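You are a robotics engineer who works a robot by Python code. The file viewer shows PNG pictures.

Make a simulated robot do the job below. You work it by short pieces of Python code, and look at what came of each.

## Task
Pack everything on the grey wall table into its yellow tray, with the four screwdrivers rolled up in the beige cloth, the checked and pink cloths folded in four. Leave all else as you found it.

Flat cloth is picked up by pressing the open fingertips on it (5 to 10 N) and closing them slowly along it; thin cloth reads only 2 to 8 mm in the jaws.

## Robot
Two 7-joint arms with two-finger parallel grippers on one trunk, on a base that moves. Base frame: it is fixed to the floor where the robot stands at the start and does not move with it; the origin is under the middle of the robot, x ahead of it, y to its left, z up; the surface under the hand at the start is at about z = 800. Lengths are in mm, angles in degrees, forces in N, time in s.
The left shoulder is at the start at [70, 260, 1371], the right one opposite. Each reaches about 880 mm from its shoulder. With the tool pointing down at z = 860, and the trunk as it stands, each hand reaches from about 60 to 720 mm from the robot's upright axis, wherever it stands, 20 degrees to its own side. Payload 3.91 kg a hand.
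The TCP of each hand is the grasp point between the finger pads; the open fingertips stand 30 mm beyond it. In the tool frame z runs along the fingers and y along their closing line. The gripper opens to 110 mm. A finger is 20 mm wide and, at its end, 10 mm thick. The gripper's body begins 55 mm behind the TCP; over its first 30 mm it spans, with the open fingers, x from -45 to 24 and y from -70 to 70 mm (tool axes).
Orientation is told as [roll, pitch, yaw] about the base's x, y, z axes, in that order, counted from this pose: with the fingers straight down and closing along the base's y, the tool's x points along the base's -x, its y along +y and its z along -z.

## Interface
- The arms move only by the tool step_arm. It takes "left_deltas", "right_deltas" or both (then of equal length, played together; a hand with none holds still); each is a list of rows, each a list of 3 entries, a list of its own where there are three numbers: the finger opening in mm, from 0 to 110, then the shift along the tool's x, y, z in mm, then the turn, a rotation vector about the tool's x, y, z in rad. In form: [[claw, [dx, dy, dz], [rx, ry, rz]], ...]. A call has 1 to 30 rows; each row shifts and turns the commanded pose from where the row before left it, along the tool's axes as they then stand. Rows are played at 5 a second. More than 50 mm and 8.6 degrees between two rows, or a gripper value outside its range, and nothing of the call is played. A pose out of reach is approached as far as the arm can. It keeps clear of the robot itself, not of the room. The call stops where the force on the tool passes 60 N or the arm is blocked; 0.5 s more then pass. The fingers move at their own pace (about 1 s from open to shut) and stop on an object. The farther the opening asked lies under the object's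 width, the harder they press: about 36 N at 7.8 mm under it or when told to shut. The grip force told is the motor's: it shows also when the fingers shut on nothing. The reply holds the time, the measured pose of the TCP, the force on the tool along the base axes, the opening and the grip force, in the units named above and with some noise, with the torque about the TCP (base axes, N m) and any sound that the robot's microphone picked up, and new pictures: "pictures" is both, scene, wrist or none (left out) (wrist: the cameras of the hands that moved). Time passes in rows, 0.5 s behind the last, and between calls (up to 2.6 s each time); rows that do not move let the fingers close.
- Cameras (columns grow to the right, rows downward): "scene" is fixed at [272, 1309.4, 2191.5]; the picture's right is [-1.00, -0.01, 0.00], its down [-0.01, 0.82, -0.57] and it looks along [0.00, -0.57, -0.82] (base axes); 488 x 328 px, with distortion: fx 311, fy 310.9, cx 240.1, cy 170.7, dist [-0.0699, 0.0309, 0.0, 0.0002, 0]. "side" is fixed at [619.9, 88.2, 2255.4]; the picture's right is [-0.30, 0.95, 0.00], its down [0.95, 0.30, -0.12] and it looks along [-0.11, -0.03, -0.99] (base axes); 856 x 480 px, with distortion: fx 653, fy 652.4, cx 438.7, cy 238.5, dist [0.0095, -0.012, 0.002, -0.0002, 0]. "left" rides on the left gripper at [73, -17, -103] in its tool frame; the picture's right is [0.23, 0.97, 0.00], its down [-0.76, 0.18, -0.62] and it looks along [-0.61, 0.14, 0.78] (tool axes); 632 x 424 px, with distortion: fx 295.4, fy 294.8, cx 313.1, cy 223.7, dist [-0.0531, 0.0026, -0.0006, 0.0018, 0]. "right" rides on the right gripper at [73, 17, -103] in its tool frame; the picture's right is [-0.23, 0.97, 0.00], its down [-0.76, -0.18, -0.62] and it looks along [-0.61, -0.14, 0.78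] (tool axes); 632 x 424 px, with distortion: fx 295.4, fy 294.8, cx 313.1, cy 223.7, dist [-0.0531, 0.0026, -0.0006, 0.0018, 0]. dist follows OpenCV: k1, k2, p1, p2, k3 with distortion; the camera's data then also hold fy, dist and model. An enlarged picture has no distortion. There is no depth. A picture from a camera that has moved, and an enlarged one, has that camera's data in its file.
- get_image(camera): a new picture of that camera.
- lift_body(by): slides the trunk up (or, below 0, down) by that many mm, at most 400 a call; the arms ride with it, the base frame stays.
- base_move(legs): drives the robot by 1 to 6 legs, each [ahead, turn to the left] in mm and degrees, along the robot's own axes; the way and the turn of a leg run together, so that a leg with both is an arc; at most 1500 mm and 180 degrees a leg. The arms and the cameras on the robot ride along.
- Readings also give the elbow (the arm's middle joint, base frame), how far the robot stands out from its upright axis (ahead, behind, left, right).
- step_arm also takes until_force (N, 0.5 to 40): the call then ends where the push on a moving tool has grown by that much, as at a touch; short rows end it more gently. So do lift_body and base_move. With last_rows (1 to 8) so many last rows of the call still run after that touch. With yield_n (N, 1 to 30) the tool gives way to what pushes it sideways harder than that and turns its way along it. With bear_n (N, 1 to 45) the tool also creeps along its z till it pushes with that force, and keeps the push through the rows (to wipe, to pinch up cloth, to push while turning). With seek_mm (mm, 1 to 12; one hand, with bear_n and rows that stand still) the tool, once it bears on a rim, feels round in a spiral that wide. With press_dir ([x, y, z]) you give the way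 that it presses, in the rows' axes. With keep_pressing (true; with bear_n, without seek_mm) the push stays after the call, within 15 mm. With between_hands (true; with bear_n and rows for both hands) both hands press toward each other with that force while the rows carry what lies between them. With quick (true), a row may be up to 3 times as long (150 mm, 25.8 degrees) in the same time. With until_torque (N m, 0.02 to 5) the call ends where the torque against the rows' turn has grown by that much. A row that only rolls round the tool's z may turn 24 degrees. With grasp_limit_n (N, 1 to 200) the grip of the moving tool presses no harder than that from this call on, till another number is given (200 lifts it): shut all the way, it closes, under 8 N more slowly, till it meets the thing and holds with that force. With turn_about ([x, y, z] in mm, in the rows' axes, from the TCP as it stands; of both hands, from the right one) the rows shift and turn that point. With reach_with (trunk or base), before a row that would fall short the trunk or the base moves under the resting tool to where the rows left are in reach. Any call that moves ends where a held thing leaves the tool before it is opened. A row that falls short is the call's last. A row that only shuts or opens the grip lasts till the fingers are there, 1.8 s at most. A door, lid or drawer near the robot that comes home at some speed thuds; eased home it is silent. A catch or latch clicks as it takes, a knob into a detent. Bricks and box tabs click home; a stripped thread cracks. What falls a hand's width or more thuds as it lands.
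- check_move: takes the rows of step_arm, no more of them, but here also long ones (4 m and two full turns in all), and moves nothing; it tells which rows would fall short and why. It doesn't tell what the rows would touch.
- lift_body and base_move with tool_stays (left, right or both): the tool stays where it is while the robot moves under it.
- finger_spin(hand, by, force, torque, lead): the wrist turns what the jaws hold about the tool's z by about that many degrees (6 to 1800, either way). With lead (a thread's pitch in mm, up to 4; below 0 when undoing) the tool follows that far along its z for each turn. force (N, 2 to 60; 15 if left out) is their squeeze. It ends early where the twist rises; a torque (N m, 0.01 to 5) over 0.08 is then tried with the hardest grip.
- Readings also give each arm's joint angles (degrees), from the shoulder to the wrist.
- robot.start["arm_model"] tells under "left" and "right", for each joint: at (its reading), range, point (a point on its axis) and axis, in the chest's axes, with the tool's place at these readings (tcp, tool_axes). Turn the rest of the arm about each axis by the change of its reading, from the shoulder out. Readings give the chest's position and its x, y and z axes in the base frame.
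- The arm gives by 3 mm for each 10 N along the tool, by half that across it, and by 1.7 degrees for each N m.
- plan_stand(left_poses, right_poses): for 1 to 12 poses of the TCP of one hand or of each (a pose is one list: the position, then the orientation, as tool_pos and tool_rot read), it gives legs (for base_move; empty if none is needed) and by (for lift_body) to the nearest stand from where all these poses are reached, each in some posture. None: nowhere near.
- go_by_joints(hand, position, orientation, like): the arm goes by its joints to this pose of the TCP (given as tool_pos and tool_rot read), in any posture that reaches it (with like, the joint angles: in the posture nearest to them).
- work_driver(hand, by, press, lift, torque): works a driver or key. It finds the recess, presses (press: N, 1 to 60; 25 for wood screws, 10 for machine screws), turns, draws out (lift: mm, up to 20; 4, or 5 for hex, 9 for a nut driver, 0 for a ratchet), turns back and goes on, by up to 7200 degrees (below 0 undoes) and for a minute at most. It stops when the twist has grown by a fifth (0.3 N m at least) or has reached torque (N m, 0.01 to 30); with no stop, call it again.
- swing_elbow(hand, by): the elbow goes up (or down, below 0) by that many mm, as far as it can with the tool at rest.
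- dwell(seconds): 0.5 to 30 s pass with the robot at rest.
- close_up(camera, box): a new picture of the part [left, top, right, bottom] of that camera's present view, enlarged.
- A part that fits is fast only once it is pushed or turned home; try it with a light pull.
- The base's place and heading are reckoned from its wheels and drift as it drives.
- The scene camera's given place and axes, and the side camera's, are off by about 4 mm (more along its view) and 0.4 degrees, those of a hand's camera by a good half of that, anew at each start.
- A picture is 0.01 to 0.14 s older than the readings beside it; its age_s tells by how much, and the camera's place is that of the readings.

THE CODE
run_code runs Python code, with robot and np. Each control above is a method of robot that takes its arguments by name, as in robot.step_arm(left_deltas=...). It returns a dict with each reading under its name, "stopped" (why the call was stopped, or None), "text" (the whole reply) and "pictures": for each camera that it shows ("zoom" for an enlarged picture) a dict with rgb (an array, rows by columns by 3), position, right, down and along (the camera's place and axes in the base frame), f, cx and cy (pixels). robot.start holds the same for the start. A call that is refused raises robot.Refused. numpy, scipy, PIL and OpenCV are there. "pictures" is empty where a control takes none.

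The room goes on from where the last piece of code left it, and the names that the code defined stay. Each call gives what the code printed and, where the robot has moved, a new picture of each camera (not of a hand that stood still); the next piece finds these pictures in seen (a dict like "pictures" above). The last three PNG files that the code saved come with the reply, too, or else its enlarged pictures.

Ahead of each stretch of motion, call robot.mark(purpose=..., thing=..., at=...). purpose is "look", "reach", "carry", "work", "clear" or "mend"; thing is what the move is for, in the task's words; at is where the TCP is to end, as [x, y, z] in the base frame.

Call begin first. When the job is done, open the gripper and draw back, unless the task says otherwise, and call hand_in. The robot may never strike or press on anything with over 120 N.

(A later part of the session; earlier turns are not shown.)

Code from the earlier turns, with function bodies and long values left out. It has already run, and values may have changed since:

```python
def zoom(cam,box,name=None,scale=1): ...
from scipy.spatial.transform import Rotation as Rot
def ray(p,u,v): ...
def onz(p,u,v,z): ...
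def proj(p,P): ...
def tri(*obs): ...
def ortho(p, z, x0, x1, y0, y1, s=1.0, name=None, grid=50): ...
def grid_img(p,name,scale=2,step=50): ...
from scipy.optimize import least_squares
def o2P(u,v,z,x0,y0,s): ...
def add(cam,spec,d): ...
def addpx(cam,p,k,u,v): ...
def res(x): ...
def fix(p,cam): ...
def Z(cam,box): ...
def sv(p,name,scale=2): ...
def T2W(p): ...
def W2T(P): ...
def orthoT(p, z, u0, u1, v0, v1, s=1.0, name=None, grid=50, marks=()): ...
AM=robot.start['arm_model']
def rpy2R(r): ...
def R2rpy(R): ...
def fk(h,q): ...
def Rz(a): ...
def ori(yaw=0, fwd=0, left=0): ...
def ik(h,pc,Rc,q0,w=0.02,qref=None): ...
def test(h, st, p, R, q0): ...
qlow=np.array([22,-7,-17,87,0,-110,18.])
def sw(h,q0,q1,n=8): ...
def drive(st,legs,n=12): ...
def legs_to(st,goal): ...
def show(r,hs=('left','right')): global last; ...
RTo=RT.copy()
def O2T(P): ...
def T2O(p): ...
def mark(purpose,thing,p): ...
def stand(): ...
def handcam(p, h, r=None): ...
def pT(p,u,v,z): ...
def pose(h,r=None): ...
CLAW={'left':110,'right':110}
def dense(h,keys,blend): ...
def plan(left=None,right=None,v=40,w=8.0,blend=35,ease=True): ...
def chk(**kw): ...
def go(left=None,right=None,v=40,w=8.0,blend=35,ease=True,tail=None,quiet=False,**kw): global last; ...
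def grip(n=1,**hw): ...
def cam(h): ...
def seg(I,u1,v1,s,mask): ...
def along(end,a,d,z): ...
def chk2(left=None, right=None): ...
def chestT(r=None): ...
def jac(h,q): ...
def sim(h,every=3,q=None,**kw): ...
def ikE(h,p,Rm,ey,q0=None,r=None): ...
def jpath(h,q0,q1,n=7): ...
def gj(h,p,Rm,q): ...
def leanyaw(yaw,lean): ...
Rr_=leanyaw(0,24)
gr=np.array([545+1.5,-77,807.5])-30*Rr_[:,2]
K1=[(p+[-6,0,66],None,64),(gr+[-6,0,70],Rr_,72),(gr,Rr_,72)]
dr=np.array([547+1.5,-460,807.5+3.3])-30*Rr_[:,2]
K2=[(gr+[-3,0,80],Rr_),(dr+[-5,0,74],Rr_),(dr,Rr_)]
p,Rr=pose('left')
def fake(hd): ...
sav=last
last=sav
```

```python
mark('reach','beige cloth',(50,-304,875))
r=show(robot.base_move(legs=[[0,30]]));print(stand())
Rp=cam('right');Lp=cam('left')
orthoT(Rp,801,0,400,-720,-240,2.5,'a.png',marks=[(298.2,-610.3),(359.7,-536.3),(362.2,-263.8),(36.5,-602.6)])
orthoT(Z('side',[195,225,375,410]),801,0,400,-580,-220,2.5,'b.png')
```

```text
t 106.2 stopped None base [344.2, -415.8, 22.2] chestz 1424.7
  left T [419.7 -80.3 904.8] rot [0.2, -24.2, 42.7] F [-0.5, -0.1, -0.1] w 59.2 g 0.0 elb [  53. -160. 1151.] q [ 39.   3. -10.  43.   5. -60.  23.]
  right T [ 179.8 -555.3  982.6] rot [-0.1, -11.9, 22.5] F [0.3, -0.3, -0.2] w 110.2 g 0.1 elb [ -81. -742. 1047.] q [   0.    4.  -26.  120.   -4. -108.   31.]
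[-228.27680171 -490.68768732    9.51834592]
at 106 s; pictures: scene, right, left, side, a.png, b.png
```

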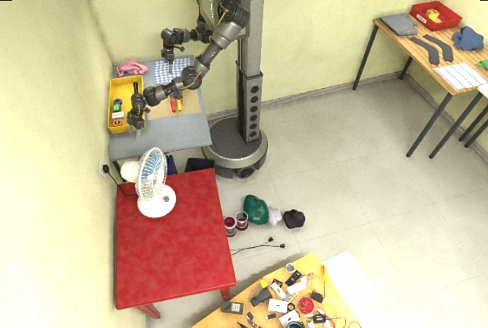

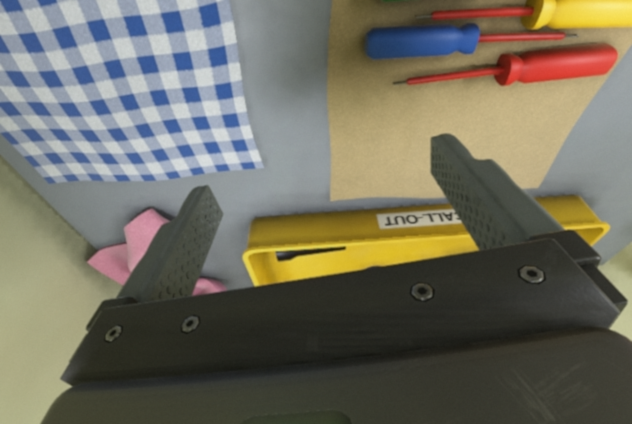

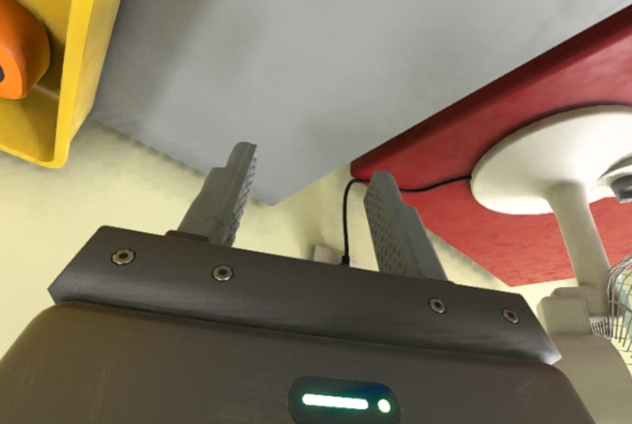

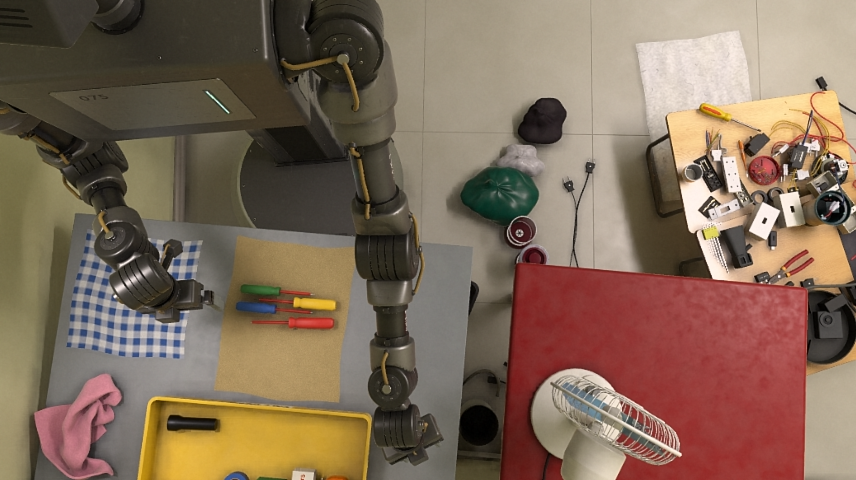

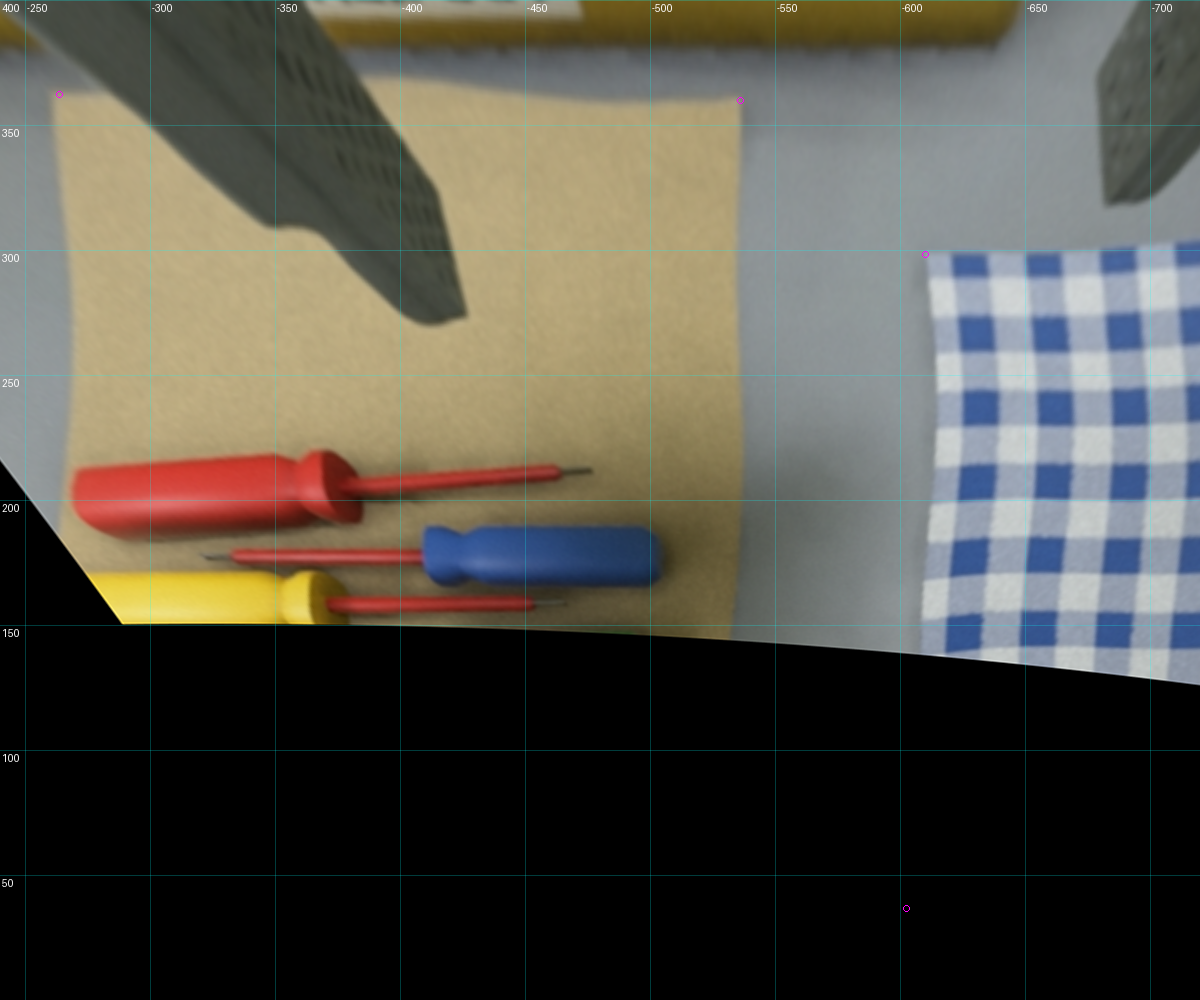

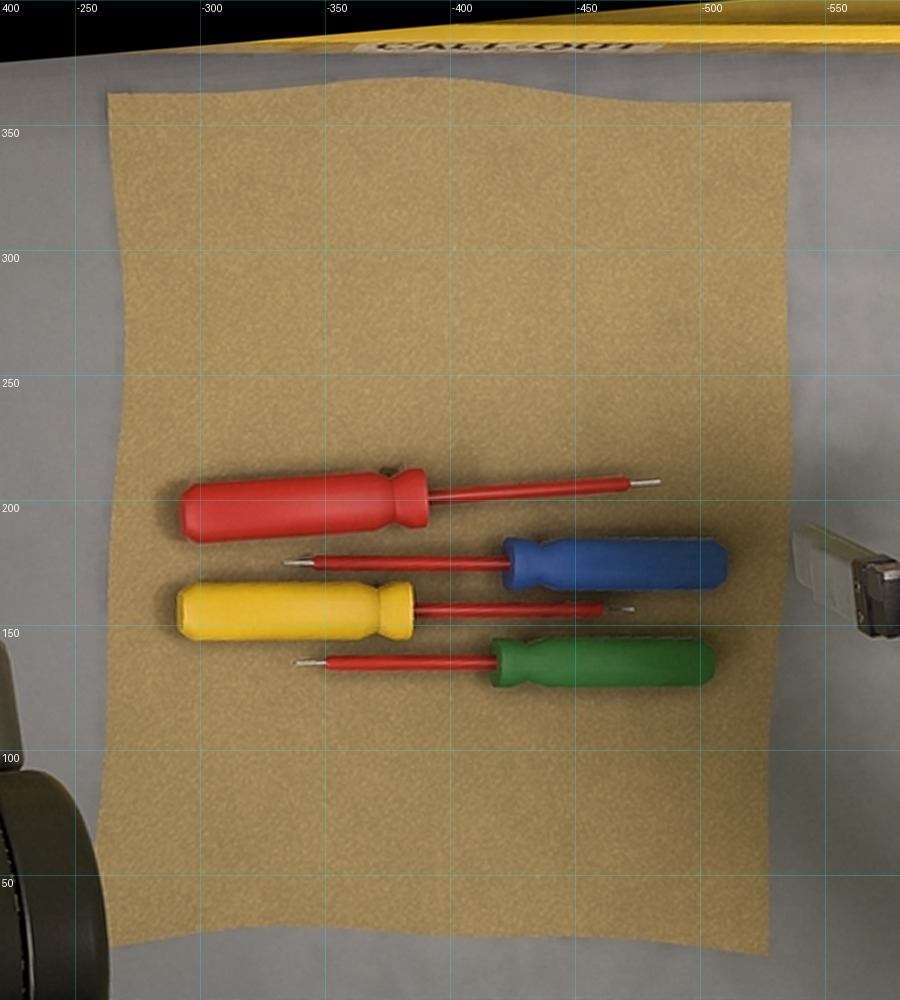

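```python
PL=np.array([56.5,-304,872]);PR=np.array([53,-476,872])
def fakeat(**kw):
    f=dict(last)
    for h,(p,Rm,q) in kw.items():
        f[h+'_tool_pos']=T2O(p);f[h+'_tool_rot']=R2rpy(RTo@Rm);f[h+'_joint angles']=q
    return f
for ey in (340,400):
    qL,e1=ikE('left',PL,ori(-90),ey,qlow);qR,e2=ikE('right',PR,ori(90),ey,qlow);print('ey',ey,e1,e2)
    jpath('left',last['left_joint angles'],qL,5);jpath('right',last['right_joint angles'],qR,4)
    sav=last;last=fakeat(left=(PL,ori(-90),qL),right=(PR,ori(90),qR))
    KL=[((75,-304,832),ori(-90)),((126,-304,888),ori(-90,-8)),((195,-304,857),ori(-90,-22)),((330,-310,880),ori(-90)),((330,-310,832),ori(-90))]
    KR=[((72,-476,832),ori(90)),((126,-476,888),ori(90,-8)),((195,-476,857),ori(90,-22)),((330,-485,880),ori(90)),((330,-485,832),ori(90))]
    sim('left',every=2,left=KL,right=KR);sim('right',every=2,left=KL,right=KR);last=sav
```

```text
ey 340 0.008830410723505792 0.07838709298134698
0.0 [419. -80. 905.] z [ 0.35  0.21 -0.91] cam [ 325. -135.  969.] elb [  53. -159. 1151.] [ 39.   3. -10.  43.   5. -60.  23.]
0.25 [370. -81. 912.] z [ 0.28  0.38 -0.88] cam [ 271. -119.  981.] elb [  12. -153. 1119.] [ 32.   6. -25.  58.  24. -72. -10.]
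0.5 [ 300. -134.  905.] z [ 0.24  0.39 -0.89] cam [ 211. -141.  994.] elb [ -34. -148. 1093.] [ 25.   9. -39.  73.  42. -83. -44.]
0.75 [ 198. -215.  884.] z [ 0.17  0.26 -0.95] cam [ 141. -181.  992.] elb [ -85. -141. 1073.] [ 18.  12. -54.  88.  61. -94. -78.]
1.0 [  56. -304.  872.] z [-0.  0. -1.] cam [  56. -231.  975.] elb [-139. -134. 1060.] [  10.   16.  -68.  103.   80. -106. -111.]
0.0 [ 179. -555.  983.] z [ 0.2   0.03 -0.98] cam [  88. -571. 1068.] elb [ -81. -742. 1047.] [   0.    4.  -26.  120.   -4. -108.   31.]
0.33 [ 143. -507.  949.] z [ 0.11  0.07 -0.99] cam [  74. -558. 1042.] elb [ -75. -741. 1047.] [   2.    5.  -40.  114.   12. -106.    1.]
0.67 [  99. -480.  912.] z [ 0.03  0.06 -1.  ] cam [  63. -551. 1010.] elb [ -70. -742. 1048.] [   4.    6.  -53.  108.   29. -103.  -29.]
1.0 [  53. -476.  872.] z [ 0. -0. -1.] cam [  53. -549.  975.] elb [ -66. -744. 1048.] [   5.    7.  -67.  102.   46. -101.  -58.]
0 [  56. -304.  872.] [  10.   16.  -68.  103.   80. -106. -111.] elb chest [ 148.  334. -364.] T [-139. -134. 1060.]
2 [  95. -304.  854.] [  11.    7.  -57.   91.   80. -105. -124.] elb chest [ 156.  283. -369.] T [-123. -183. 1056.]
4 [ 160. -304.  873.] [  22.    1.  -51.   72.   73. -118. -127.] elb chest [ 231.  240. -343.] T [ -42. -212. 1081.]
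6 [ 235. -306.  864.] [  31.  -14.  -26.   46.   63.  -98. -135.] elb chest [ 279.  155. -299.] T [  20. -288. 1126.]
8 [ 312. -309.  875.] [  35.  -19.  -11.   42.   50.  -79. -129.] elb chest [ 298.  132. -274.] T [  44. -308. 1150.]
10 [ 330. -310.  832.] [  40.  -19.   -0.   25.   33.  -63. -117.] elb chest [ 325.  135. -252.] T [  69. -300. 1173.]
0 [  53. -476.  872.] [   5.    7.  -67.  102.   46. -101.  -58.] elb chest [ 116. -279. -376.] T [ -66. -744. 1048.]
2 [  93. -476.  854.] [  3.   1. -53.  94.  43. -99. -71.] elb chest [ 109. -242. -377.] T [ -79. -708. 1048.]
4 [ 160. -476.  873.] [  11.   -7.  -36.   82.   39. -109.  -83.] elb chest [ 167. -198. -362.] T [ -30. -655. 1063.]
6 [ 235. -479.  864.] [  21.  -12.  -24.   64.   36. -103.  -90.] elb chest [ 226. -170. -334.] T [  24. -618. 1090.]
8 [ 312. -484.  875.] [ 25. -12. -21.  61.  34. -91. -90.] elb chest [ 254. -171. -320.] T [  52. -613. 1105.]
10 [ 330. -485.  832.] [ 28. -15. -13.  47.  29. -76. -90.] elb chest [ 269. -157. -306.] T [  64. -597. 1119.]
ey 400 0.09629671098395168 0.1554960354400905
0.0 [419. -80. 905.] z [ 0.35  0.21 -0.91] cam [ 325. -135.  969.] elb [  53. -159. 1151.] [ 39.   3. -10.  43.   5. -60.  23.]
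0.25 [370. -81. 912.] z [ 0.28  0.38 -0.88] cam [ 271. -119.  981.] elb [  12. -153. 1119.] [ 32.   6. -25.  58.  24. -72. -10.]
0.5 [ 300. -134.  905.] z [ 0.24  0.39 -0.89] cam [ 211. -141.  994.] elb [ -34. -148. 1093.] [ 25.   9. -39.  73.  42. -83. -44.]
0.75 [ 198. -215.  884.] z [ 0.17  0.26 -0.95] cam [ 141. -181.  992.] elb [ -85. -141. 1073.] [ 18.  13. -54.  88.  61. -94. -77.]
1.0 [  56. -304.  872.] z [ 0.  0. -1.] cam [  56. -231.  975.] elb [-139. -134. 1060.] [  10.   16.  -68.  103.   80. -106. -111.]
0.0 [ 179. -555.  983.] z [ 0.2   0.03 -0.98] cam [  88. -571. 1068.] elb [ -81. -742. 1047.] [   0.    4.  -26.  120.   -4. -108.   31.]
0.33 [ 143. -507.  949.] z [ 0.11  0.07 -0.99] cam [  74. -558. 1042.] elb [ -75. -741. 1047.] [   2.    5.  -40.  114.   12. -106.    1.]
0.67 [  99. -480.  912.] z [ 0.03  0.06 -1.  ] cam [  63. -551. 1010.] elb [ -70. -742. 1048.] [   4.    6.  -53.  108.   29. -103.  -29.]
1.0 [  53. -476.  872.] z [ 0. -0. -1.] cam [  53. -549.  975.] elb [ -66. -744. 1048.] [   5.    7.  -67.  102.   45. -101.  -58.]
0 [  56. -304.  872.] [  10.   16.  -68.  103.   80. -106. -111.] elb chest [ 148.  334. -364.] T [-139. -134. 1060.]
2 [  95. -304.  854.] [  11.    7.  -57.   91.   80. -105. -124.] elb chest [ 156.  283. -369.] T [-123. -183. 1056.]
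4 [ 160. -304.  873.] [  22.    1.  -51.   72.   73. -118. -127.] elb chest [ 231.  240. -343.] T [ -42. -212. 1081.]
6 [ 235. -306.  864.] [  31.  -14.  -26.   46.   63.  -98. -135.] elb chest [ 279.  155. -299.] T [  20. -288. 1126.]
8 [ 312. -309.  875.] [  35.  -19.  -11.   42.   50.  -79. -129.] elb chest [ 298.  132. -274.] T [  44. -308. 1150.]
10 [ 330. -310.  832.] [  40.  -19.   -0.   25.   33.  -63. -117.] elb chest [ 325.  135. -252.] T [  69. -300. 1173.]
0 [  53. -476.  872.] [   5.    7.  -67.  102.   45. -101.  -58.] elb chest [ 116. -279. -376.] T [ -66. -744. 1048.]
2 [  93. -476.  854.] [  3.   1. -53.  94.  43. -99. -71.] elb chest [ 109. -242. -377.] T [ -79. -708. 1048.]
4 [ 160. -476.  873.] [  11.   -7.  -36.   82.   39. -109.  -83.] elb chest [ 167. -198. -362.] T [ -30. -655. 1063.]
6 [ 235. -479.  864.] [  21.  -12.  -24.   64.   36. -103.  -90.] elb chest [ 226. -170. -334.] T [  24. -618. 1090.]
8 [ 312. -484.  875.] [ 25. -12. -21.  61.  34. -91. -90.] elb chest [ 254. -171. -320.] T [  52. -613. 1105.]
10 [ 330. -485.  832.] [ 28. -15. -13.  47.  29. -76. -90.] elb chest [ 269. -157. -306.] T [  64. -597. 1119.]
at 106 s; pictures: none, as the robot has not moved
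```

```python
def ik5(h,p,Rm,j5,q0=None,r=None):
    o,B=chestT(r);pc=B.T@(np.array(p)-o);Rc=B.T@Rm;lo,hi=np.array(AM[h]['range']).T
    def f(q):
        pp,Rr,pts,_=fk(h,q)
        return np.r_[pp-pc,Rot.from_matrix(Rr@Rc.T).as_rotvec()*200,(q[4]-j5)]
    q0=np.array(qlow if q0 is None else q0,float)
    s=least_squares(f,np.clip(q0,lo+2.1,hi-2.1),bounds=(lo+2,hi-2),max_nfev=100)
    return s.x,float(np.linalg.norm(s.fun))
def simq(h,q,tr):
    o,B=chestT();q=np.array(q,float);Q=[];E=[]
    for p,Rm in zip(*tr[h]):
        for it in range(4):
            pp,Rr,J=jac(h,q);e=np.r_[B.T@(p-o)-pp,Rot.from_matrix(B.T@Rm@Rr.T).as_rotvec()*200]
            q=q+np.degrees(J.T@np.linalg.solve(J@J.T+25*np.eye(6),e))
        Q.append(q);E.append(fk(h,q)[2][3])
    return np.array(Q),np.array(E)
sav=last
for h,P,Rm in(('left',PL,ori(-90)),('right',PR,ori(90))):
    for j5 in(-75,-50,-25,0,25,50,75):
        q,e=ik5(h,P,Rm,j5)
        last=fakeat(left=(PL,ori(-90),q),right=(PR,ori(90),q));_,tr=plan(left=KL,right=KR,v=20);Q,E=simq(h,q,tr);last=sav
        print(h,j5,round(e,1),q.round(),'elb',fk(h,q)[2][3].round(),'| min j2',Q[:,1].min().round(),'min j6',Q[:,5].min().round(),'min |ey|',abs(E[:,1]).min().round(),'end',Q[-1].round())
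```

```text
left -75 0.0 [  -8.  -15.    8.  104.  -75. -104.  -35.] elb [  49.  165. -367.] | min j2 -19.0 min j6 -116.0 min |ey| 144.0 end [ 43.  -7. -27.  26. -32. -64. -46.]
left -50 0.0 [ -10.   -7.   -5.  107.  -50. -101.  -47.] elb [  32.  209. -374.] | min j2 -14.0 min j6 -112.0 min |ey| 172.0 end [ 40.  -8. -23.  30. -25. -68. -54.]
left -25 0.0 [-11.  -1. -16. 108. -25. -99. -59.] elb [  28.  246. -377.] | min j2 -10.0 min j6 -110.0 min |ey| 187.0 end [ 37.  -9. -19.  34. -14. -72. -66.]
left 0 0.0 [ -9.   5. -27. 109.   0. -99. -72.] elb [  36.  278. -378.] | min j2 -12.0 min j6 -109.0 min |ey| 176.0 end [ 36. -12. -16.  36.   0. -73. -81.]
left 25 0.0 [ -6.   9. -39. 108.  25. -99. -85.] elb [  58.  303. -377.] | min j2 -14.0 min j6 -110.0 min |ey| 160.0 end [ 36. -14. -12.  34.  14. -72. -95.]
left 50 0.0 [   0.   13.  -51.  107.   50. -101.  -97.] elb [  91.  321. -374.] | min j2 -17.0 min j6 -112.0 min |ey| 145.0 end [  37.  -17.   -7.   30.   25.  -68. -107.]
left 75 0.0 [   8.   15.  -65.  104.   75. -104. -109.] elb [ 137.  332. -367.] | min j2 -19.0 min j6 -116.0 min |ey| 133.0 end [  40.  -19.   -2.   26.   32.  -64. -115.]
right -75 0.0 [  -8.  -13.  -15.   98.  -75. -105.    8.] elb [  50. -168. -368.] | min j2 -23.0 min j6 -114.0 min |ey| 117.0 end [ 35.  -3. -26.  42. -42. -71. -17.]
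right -50 0.0 [  -8.   -6.  -26.  102.  -50. -101.   -5.] elb [  47. -209. -376.] | min j2 -18.0 min j6 -110.0 min |ey| 139.0 end [ 32.  -4. -22.  46. -33. -75. -27.]
right -25 0.0 [ -6.  -0. -36. 104. -25. -99. -19.] elb [  52. -240. -379.] | min j2 -16.0 min j6 -108.0 min |ey| 154.0 end [ 29.  -6. -19.  49. -19. -78. -42.]
right 0 0.0 [ -4.   4. -47. 104.   0. -99. -33.] elb [  67. -263. -380.] | min j2 -14.0 min j6 -108.0 min |ey| 164.0 end [ 28.  -9. -17.  51.  -2. -80. -59.]
right 25 0.0 [  1.   6. -58. 104.  25. -99. -47.] elb [  90. -276. -379.] | min j2 -12.0 min j6 -108.0 min |ey| 169.0 end [ 27. -12. -16.  50.  15. -79. -76.]
right 50 0.0 [   6.    7.  -69.  102.   50. -101.  -61.] elb [ 122. -279. -376.] | min j2 -15.0 min j6 -109.0 min |ey| 154.0 end [ 29. -15. -12.  46.  30. -76. -92.]
right 75 0.0 [  13.    7.  -81.   98.   75. -105.  -74.] elb [ 162. -273. -368.] | min j2 -19.0 min j6 -114.0 min |ey| 136.0 end [  31.  -19.   -6.   42.   42.  -71. -105.]
at 106 s; pictures: none, as the robot has not moved
```

```python
PL=np.array([56.5,-304,868]);PR=np.array([52.5,-482,868])
qL,_=ik5('left',PL,ori(-90),-15);qR,_=ik5('right',PR,ori(90),20)
jpath('left',last['left_joint angles'],qL,5);jpath('right',last['right_joint angles'],qR,4)
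mark('reach','beige cloth',PL-[0,0,37])
gj('left',PL,ori(-90),qL)
mark('reach','beige cloth',PR-[0,0,37])
gj('right',PR,ori(90),qR)
r=go(left=[(PL-[0,0,33],ori(-90),36)],right=[(PR-[0,0,33],ori(90),36)],v=10)
KL=[((75,-304,832),ori(-90)),((126,-304,888),ori(-90,-8)),((195,-304,857),ori(-90,-22))]
KR=[((72,-482,832),ori(90)),((126,-482,888),ori(90,-8)),((195,-482,857),ori(90,-22))]
chk(left=KL,right=KR,v=15)
orthoT(cam('left'),801,0,160,-480,-240,4,'a.png',marks=[pose('left')[0]])
orthoT(cam('right'),801,0,160,-560,-320,4,'b.png',marks=[pose('right')[0]])
```

```text
0.0 [419. -80. 905.] z [ 0.35  0.21 -0.91] cam [ 325. -135.  969.] elb [  53. -159. 1151.] [ 39.   3. -10.  43.   5. -60.  23.]
0.25 [ 346. -142.  863.] z [ 0.27  0.14 -0.95] cam [ 248. -154.  942.] elb [ -11. -174. 1101.] [ 27.   3. -13.  59.  -0. -70.   1.]
0.5 [ 258. -204.  842.] z [ 0.18  0.07 -0.98] cam [ 177. -174.  935.] elb [ -83. -191. 1066.] [ 14.   3. -15.  76.  -5. -79. -21.]
0.75 [ 159. -259.  843.] z [ 0.08  0.03 -1.  ] cam [ 114. -199.  945.] elb [-162. -208. 1047.] [  2.   2. -18.  92. -10. -89. -42.]
1.0 [  56. -304.  868.] z [-0. -0. -1.] cam [  56. -231.  971.] elb [-243. -226. 1047.] [-10.   2. -21. 108. -15. -98. -64.]
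0.0 [ 179. -555.  983.] z [ 0.2   0.03 -0.98] cam [  88. -571. 1068.] elb [ -81. -742. 1047.] [   0.    4.  -26.  120.   -4. -108.   31.]
0.33 [ 143. -520.  945.] z [ 0.12  0.05 -0.99] cam [  73. -568. 1038.] elb [ -87. -744. 1046.] [  -0.    5.  -36.  115.    4. -105.    6.]
0.67 [ 100. -495.  906.] z [ 0.05  0.04 -1.  ] cam [  62. -564. 1005.] elb [ -94. -746. 1046.] [  -1.    6.  -45.  109.   12. -102.  -20.]
1.0 [  52. -482.  868.] z [-0. -0. -1.] cam [  52. -555.  971.] elb [-101. -748. 1046.] [ -1.   6. -55. 104.  20. -98. -45.]
t 108.7 stopped None base [344.2, -415.8, 22.2] chestz 1424.7
  left T [  56.  -304.3  868.1] rot [0.1, -0.2, -77.6] F [0.4, -0.1, -0.2] w 59.2 g 0.0 elb [-244. -226. 1047.] q [-11.   2. -21. 108. -14. -98. -66.]
t 110.7 stopped None base [344.2, -415.8, 22.2] chestz 1424.6
  right T [  52.3 -482.1  867.6] rot [0.1, 0.0, 102.7] F [0.5, -0.4, -0.4] w 110.2 g 0.0 elb [-104. -747. 1045.] q [ -2.   6. -54. 104.  17. -98. -43.]
t 112.3 stopped None base [344.2, -415.8, 22.2] chestz 1424.6
  left T [  56.4 -303.3  834.9] rot [0.0, 0.1, -77.1] F [0.3, 0.2, 0.0] w 35.4 g 0.1 elb [-239. -214. 1047.] q [-10.   4. -23. 102. -13. -92. -63.]
  right T [  52.7 -482.2  835.1] rot [0.2, 0.1, 102.8] F [0.2, -0.1, -0.1] w 36.0 g 0.1 elb [-114. -741. 1045.] q [ -3.   5. -51.  98.  16. -92. -45.]
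  > left joints allow a turn about the tool's z of: [160.0, -300.0]
  > right joints allow a turn about the tool's z of: [270.0, -200.0]
  rows 5 err {'left': array([-0.1,  0.7, -0.1]), 'right': array([ 0.2, -0.2,  0.1])}
rows 12
right hand would fall short: row 11, 12 (row 11: the arm would meet the robot's body; short by 15.0 mm and 3.0 degrees; another posture of the arm reaches the last pose; with reach_with the robot looks for a place from which the rows are in reach)
at 112 s; pictures: scene, right, left, side, a.png, b.png
```

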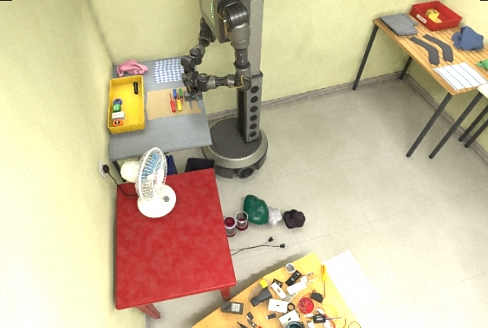

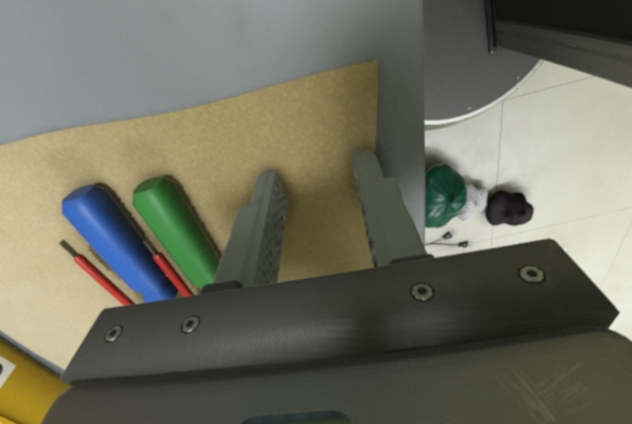

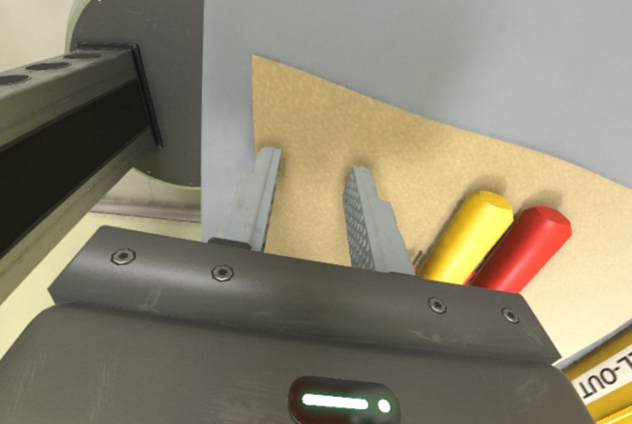

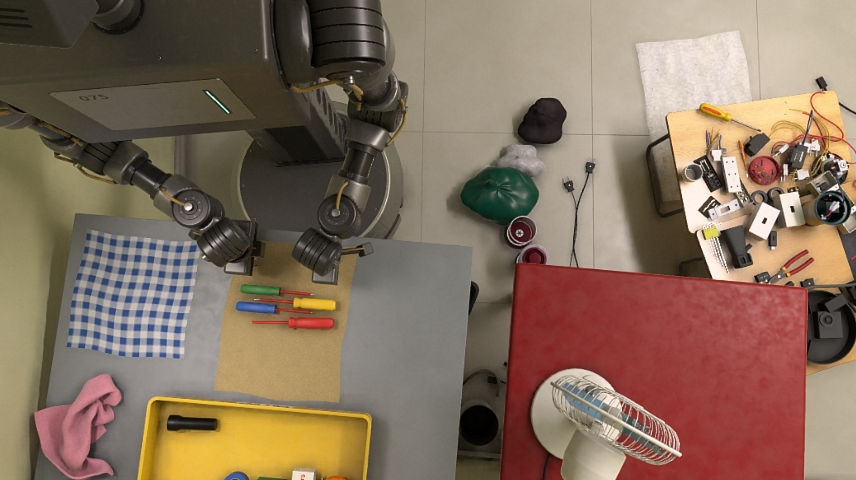

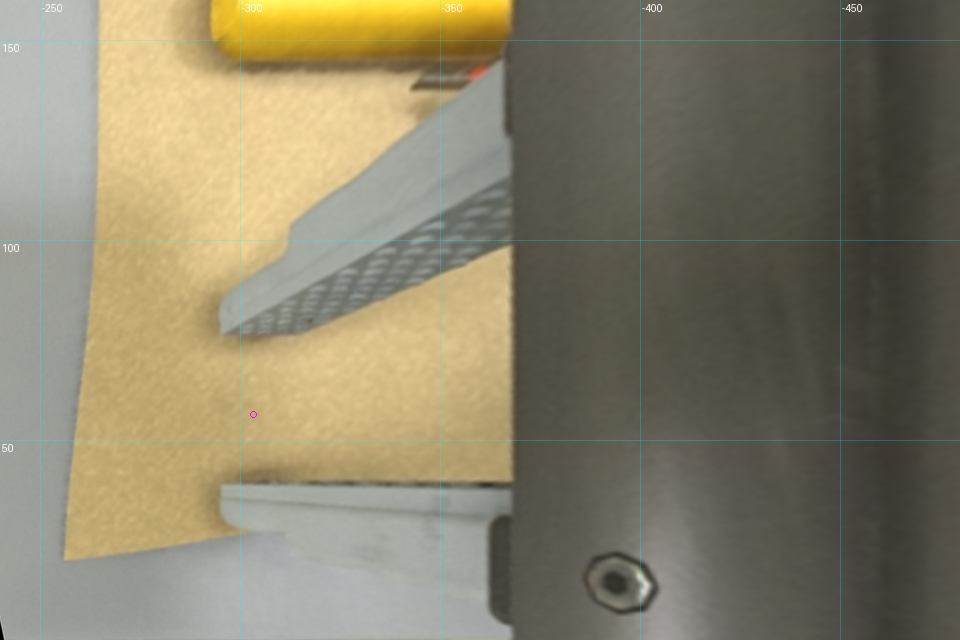

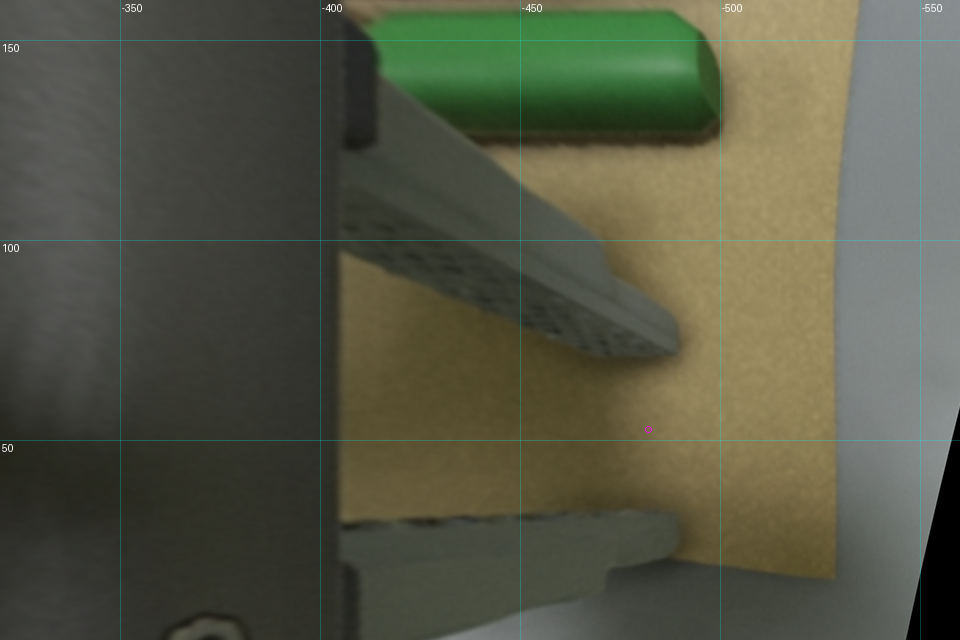

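```python
def pinch(shift,step=4,bear=7,settle=4,end=2,**kw):
    # shift: {hand: total shift (table frame) while closing}
    a={};n=int(np.ceil(max(CLAW[h] for h in shift)/step))
    for h,s in shift.items():
        Rm=pose(h)[1];c=CLAW[h];d=(Rm.T@np.array(s,float)/n).round(3).tolist()
        a[h+'_deltas']=[[c,[0,0,0],[0,0,0]]]*settle+[[round(c*(1-(i+1)/n),1),d,[0,0,0]] for i in range(n)]+[[0,[0,0,0],[0,0,0]]]*end
    r=robot.step_arm(bear_n=bear,**a,**kw)
    for h in shift: CLAW[h]=0
    return show(r,tuple(shift))
mark('work','beige cloth',(72,-393,830))
r=pinch({'left':(16,0,0),'right':(16,0,0)})
```

```text
t 115.6 stopped None base [344.2, -415.8, 22.2] chestz 1424.6
  left T [  72.4 -303.7  830.9] rot [-0.2, 0.0, -77.4] F [-0.9, 0.1, 4.7] w 2.0 g 5.3 elb [-223. -219. 1045.] q [ -7.   2. -22.  99. -14. -92. -64.]
  right T [  67.8 -481.8  831.6] rot [-0.2, -0.2, 102.8] F [-0.8, -1.1, 9.5] w 1.7 g 35.9 elb [-111. -734. 1045.] q [ -3.   4. -48.  96.  15. -91. -47.]
  > left joints allow a turn about the tool's z of: [160.0, -310.0]
  > right joints allow a turn about the tool's z of: [280.0, -200.0]
at 116 s; pictures: scene, right, left, side
```

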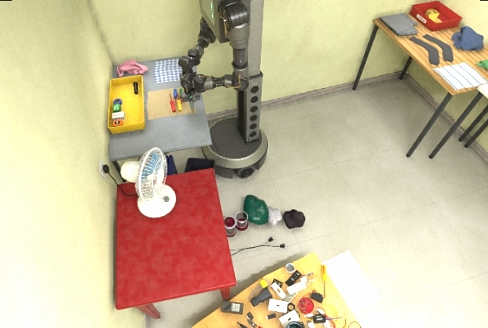

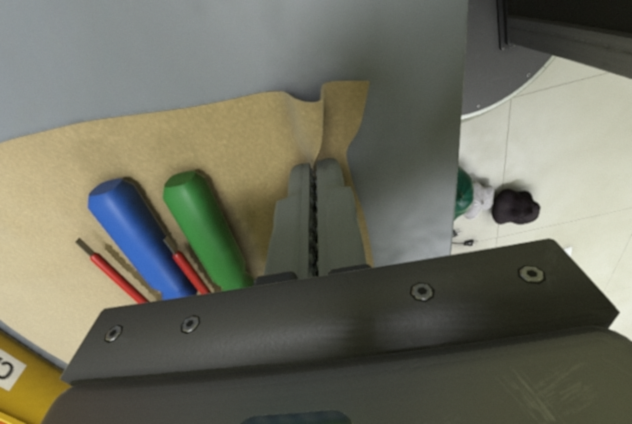

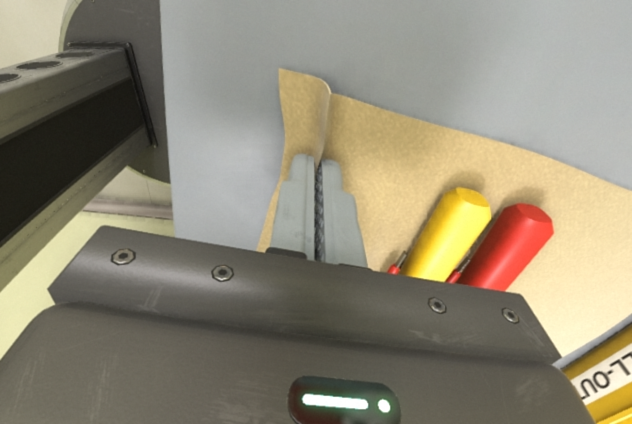

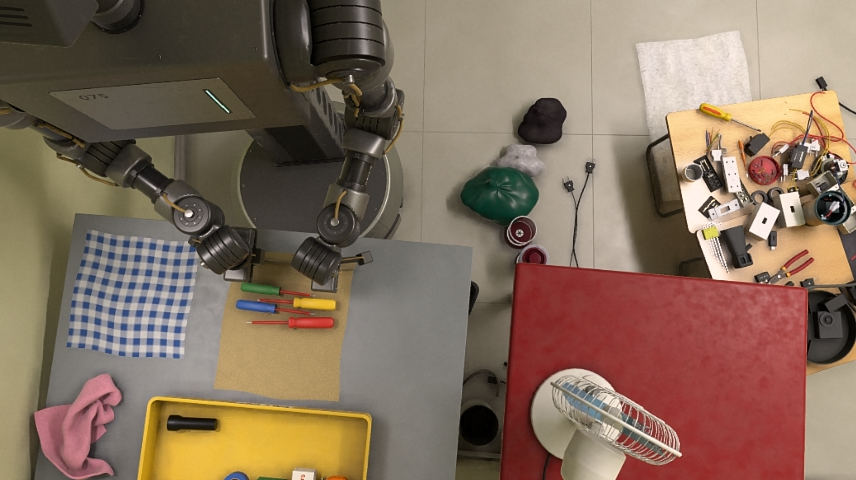

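```python
orthoT(Z('side',[195,225,375,410]),811,0,400,-580,-220,2.5,'a.png')
sv(Z('right',[200,40,440,220]),'b.png',1.3)
for f,ue in((-22,195),(-15,192),(-10,190),(0,190)):
    KL=[((85,-304,860),ori(-90,f*.15)),((126,-304,886),ori(-90,f*.4)),((ue,-304,859),ori(-90,f))]
    KR=[((80,-482,860),ori(90,f*.15)),((122,-482,886),ori(90,f*.4)),((ue-3,-482,859),ori(90,f))]
    print(f);chk(left=KL,right=KR,v=15)
```

```text
-22
rows 12
right hand would fall short: row 10, 11, 12 (row 10: the arm would meet the robot's body; short by 7.0 mm and 1.0 degrees; another posture of the arm reaches the last pose; with reach_with the robot looks for a place from which the rows are in reach)
-15
rows 11
right hand would fall short: row 10, 11 (row 10: the arm would meet the robot's body; short by 8.0 mm and 1.0 degrees; another posture of the arm reaches the last pose; with reach_with the robot looks for a place from which the rows are in reach)
-10
rows 11
every row is in reach
0
rows 11
every row is in reach
at 116 s; pictures: scene, side, a.png, b.png
```

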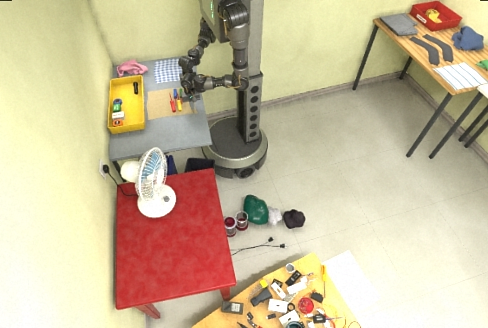

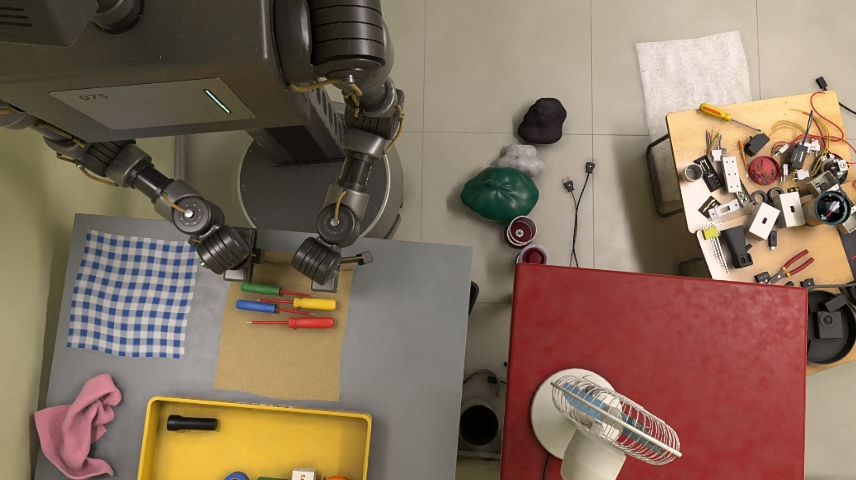

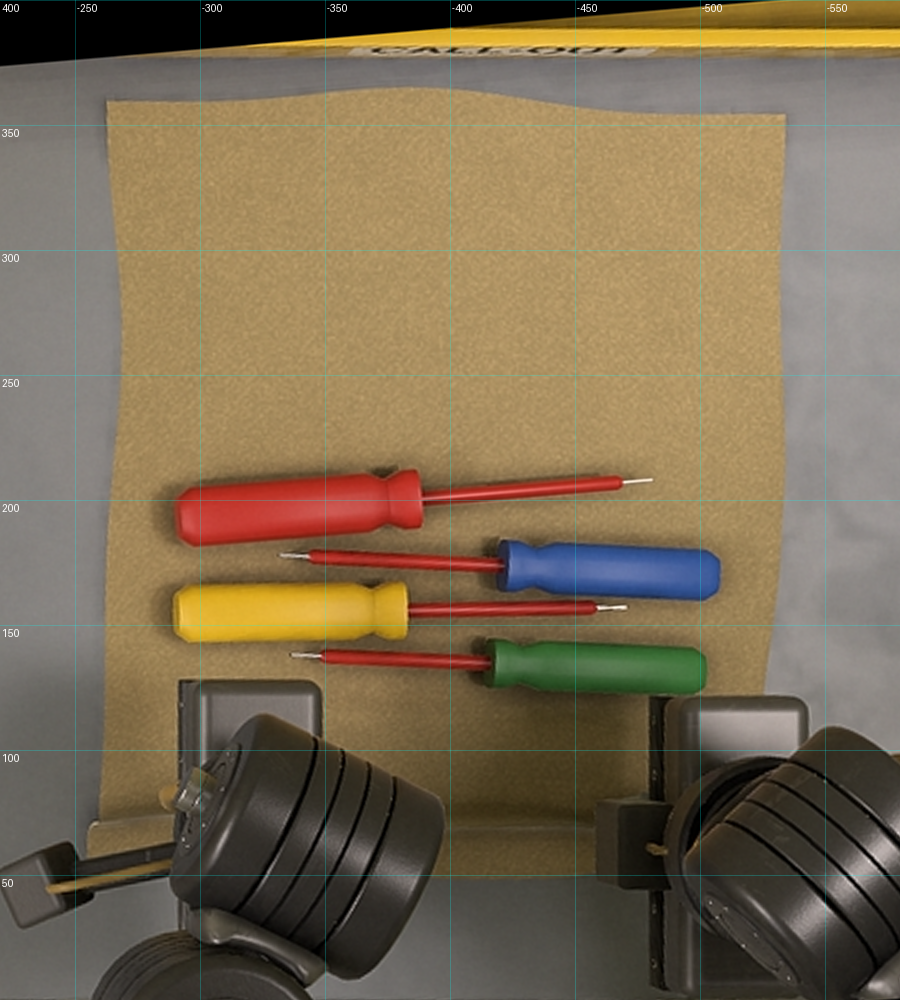

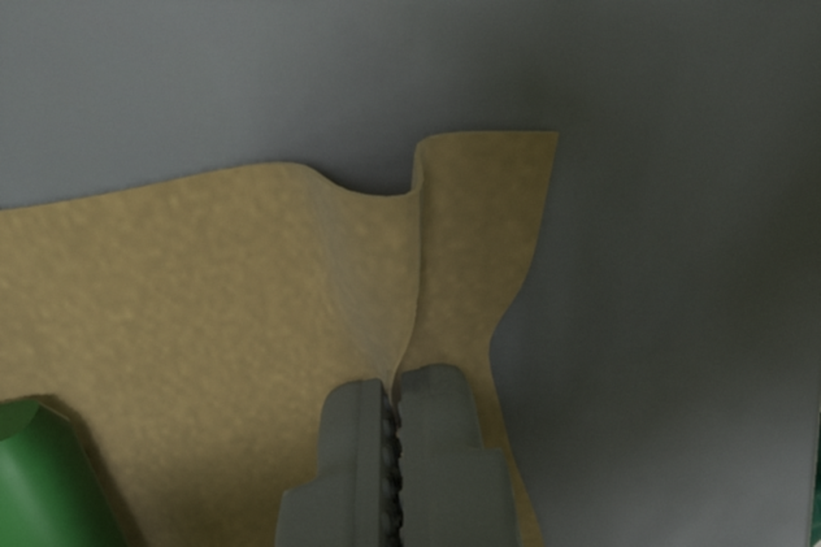

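```python
f=-10
KL=[((84,-304,866),ori(-90,f*.15)),((135,-304,893),ori(-90,f*.4)),((199,-304,863),ori(-90,f))]
KR=[((78,-482,862),ori(90,f*.15)),((126,-482,889),ori(90,f*.4)),((191,-482,861),ori(90,f))]
chk(left=KL,right=KR,v=15)
mark('work','beige cloth',(195,-393,862))
r=go(left=KL,right=KR,v=15,blend=30)
sv(Z('scene',[130,70,220,130]),'a.png',2)
```

```text
rows 12
every row is in reach
t 118.8 stopped None base [344.2, -415.8, 22.2] chestz 1424.6
  left T [ 199.  -303.6  861.1] rot [-9.7, 0.2, -77.1] F [0.7, 0.0, -0.2] w 2.0 g 5.3 elb [ -74. -255. 1069.] q [  14.   -7.  -14.   76.  -13. -102.  -71.]
  right T [ 191.9 -482.   858.3] rot [9.9, 0.1, 102.6] F [0.1, 0.2, -0.1] w 1.7 g 35.7 elb [ -33. -651. 1063.] q [  10.   -8.  -27.   80.   18. -101.  -70.]
  > left joints allow a turn about the tool's z of: [40.0, -50.0]
  > right joints allow a turn about the tool's z of: [40.0, 0.0]
  rows 12 err {'left': array([ 0. ,  0.4, -1.9]), 'right': array([ 0.9, -0. , -2.7])}
at 119 s; pictures: scene, right, left, side, a.png
```

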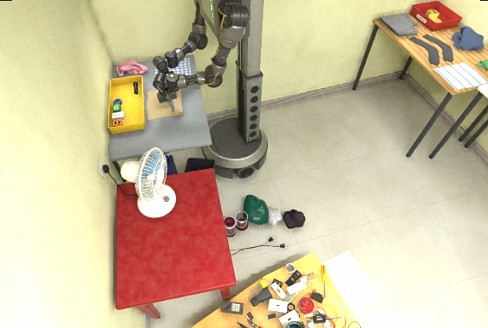

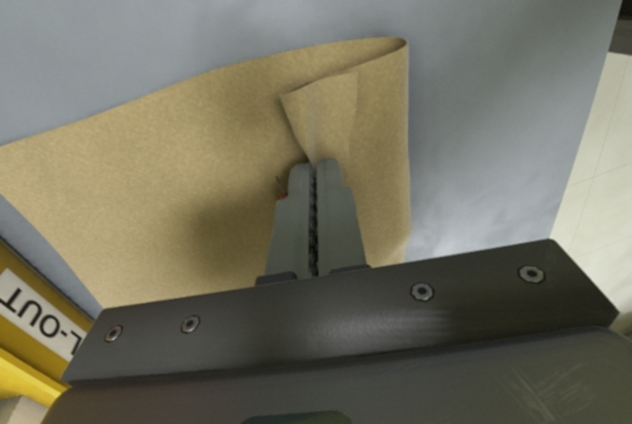

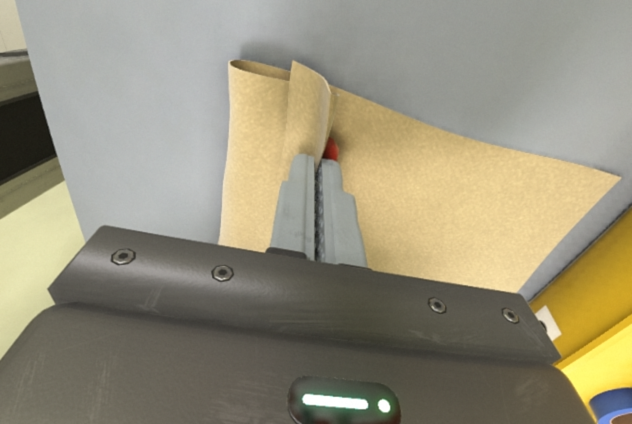

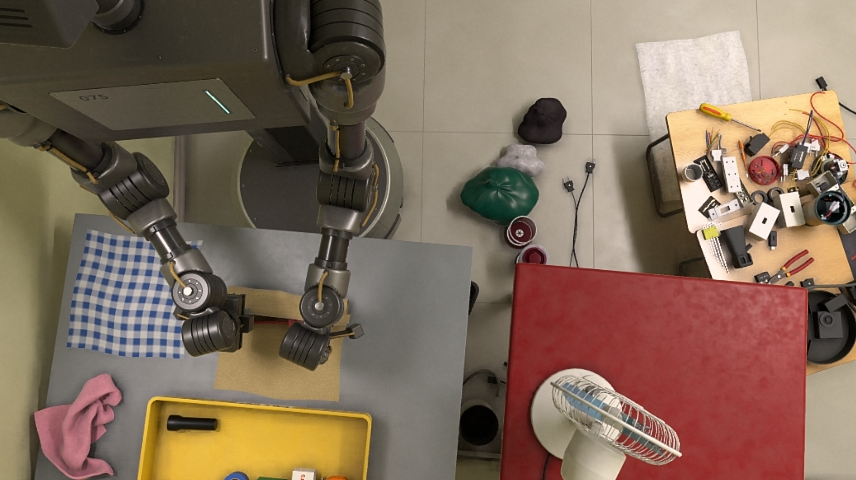

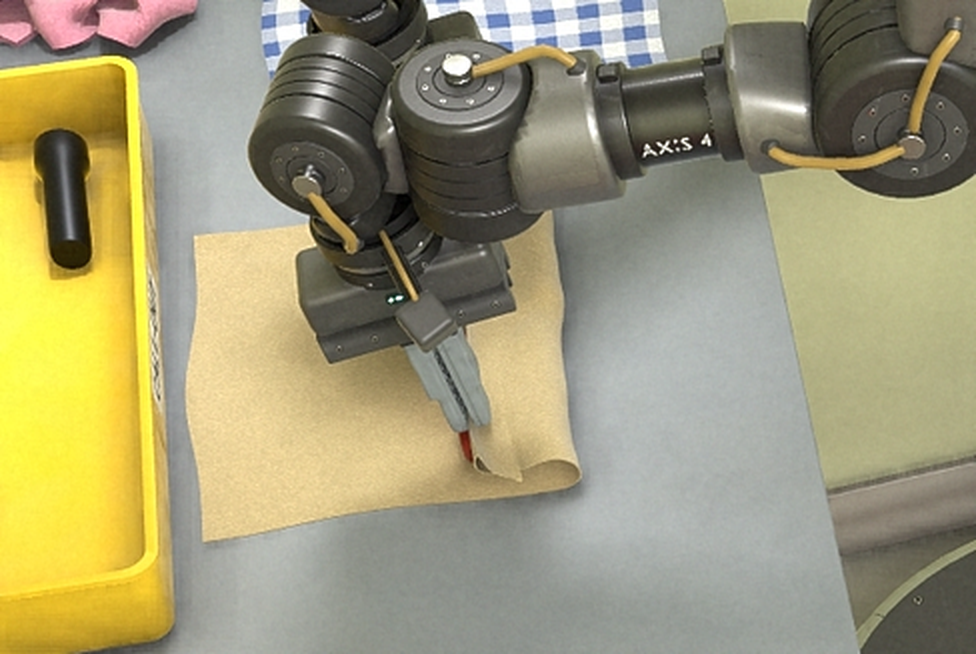

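```python
orthoT(Z('side',[195,250,375,410]),815,80,380,-580,-220,3,'a.png',marks=[pose('left')[0],pose('right')[0]])
orthoT(cam('left'),812,100,300,-400,-230,4,'b.png',marks=[pose('left')[0]])
orthoT(cam('right'),812,100,300,-570,-400,4,'c.png',marks=[pose('right')[0]])
```

```text
at 119 s; pictures: a.png, b.png, c.png
```

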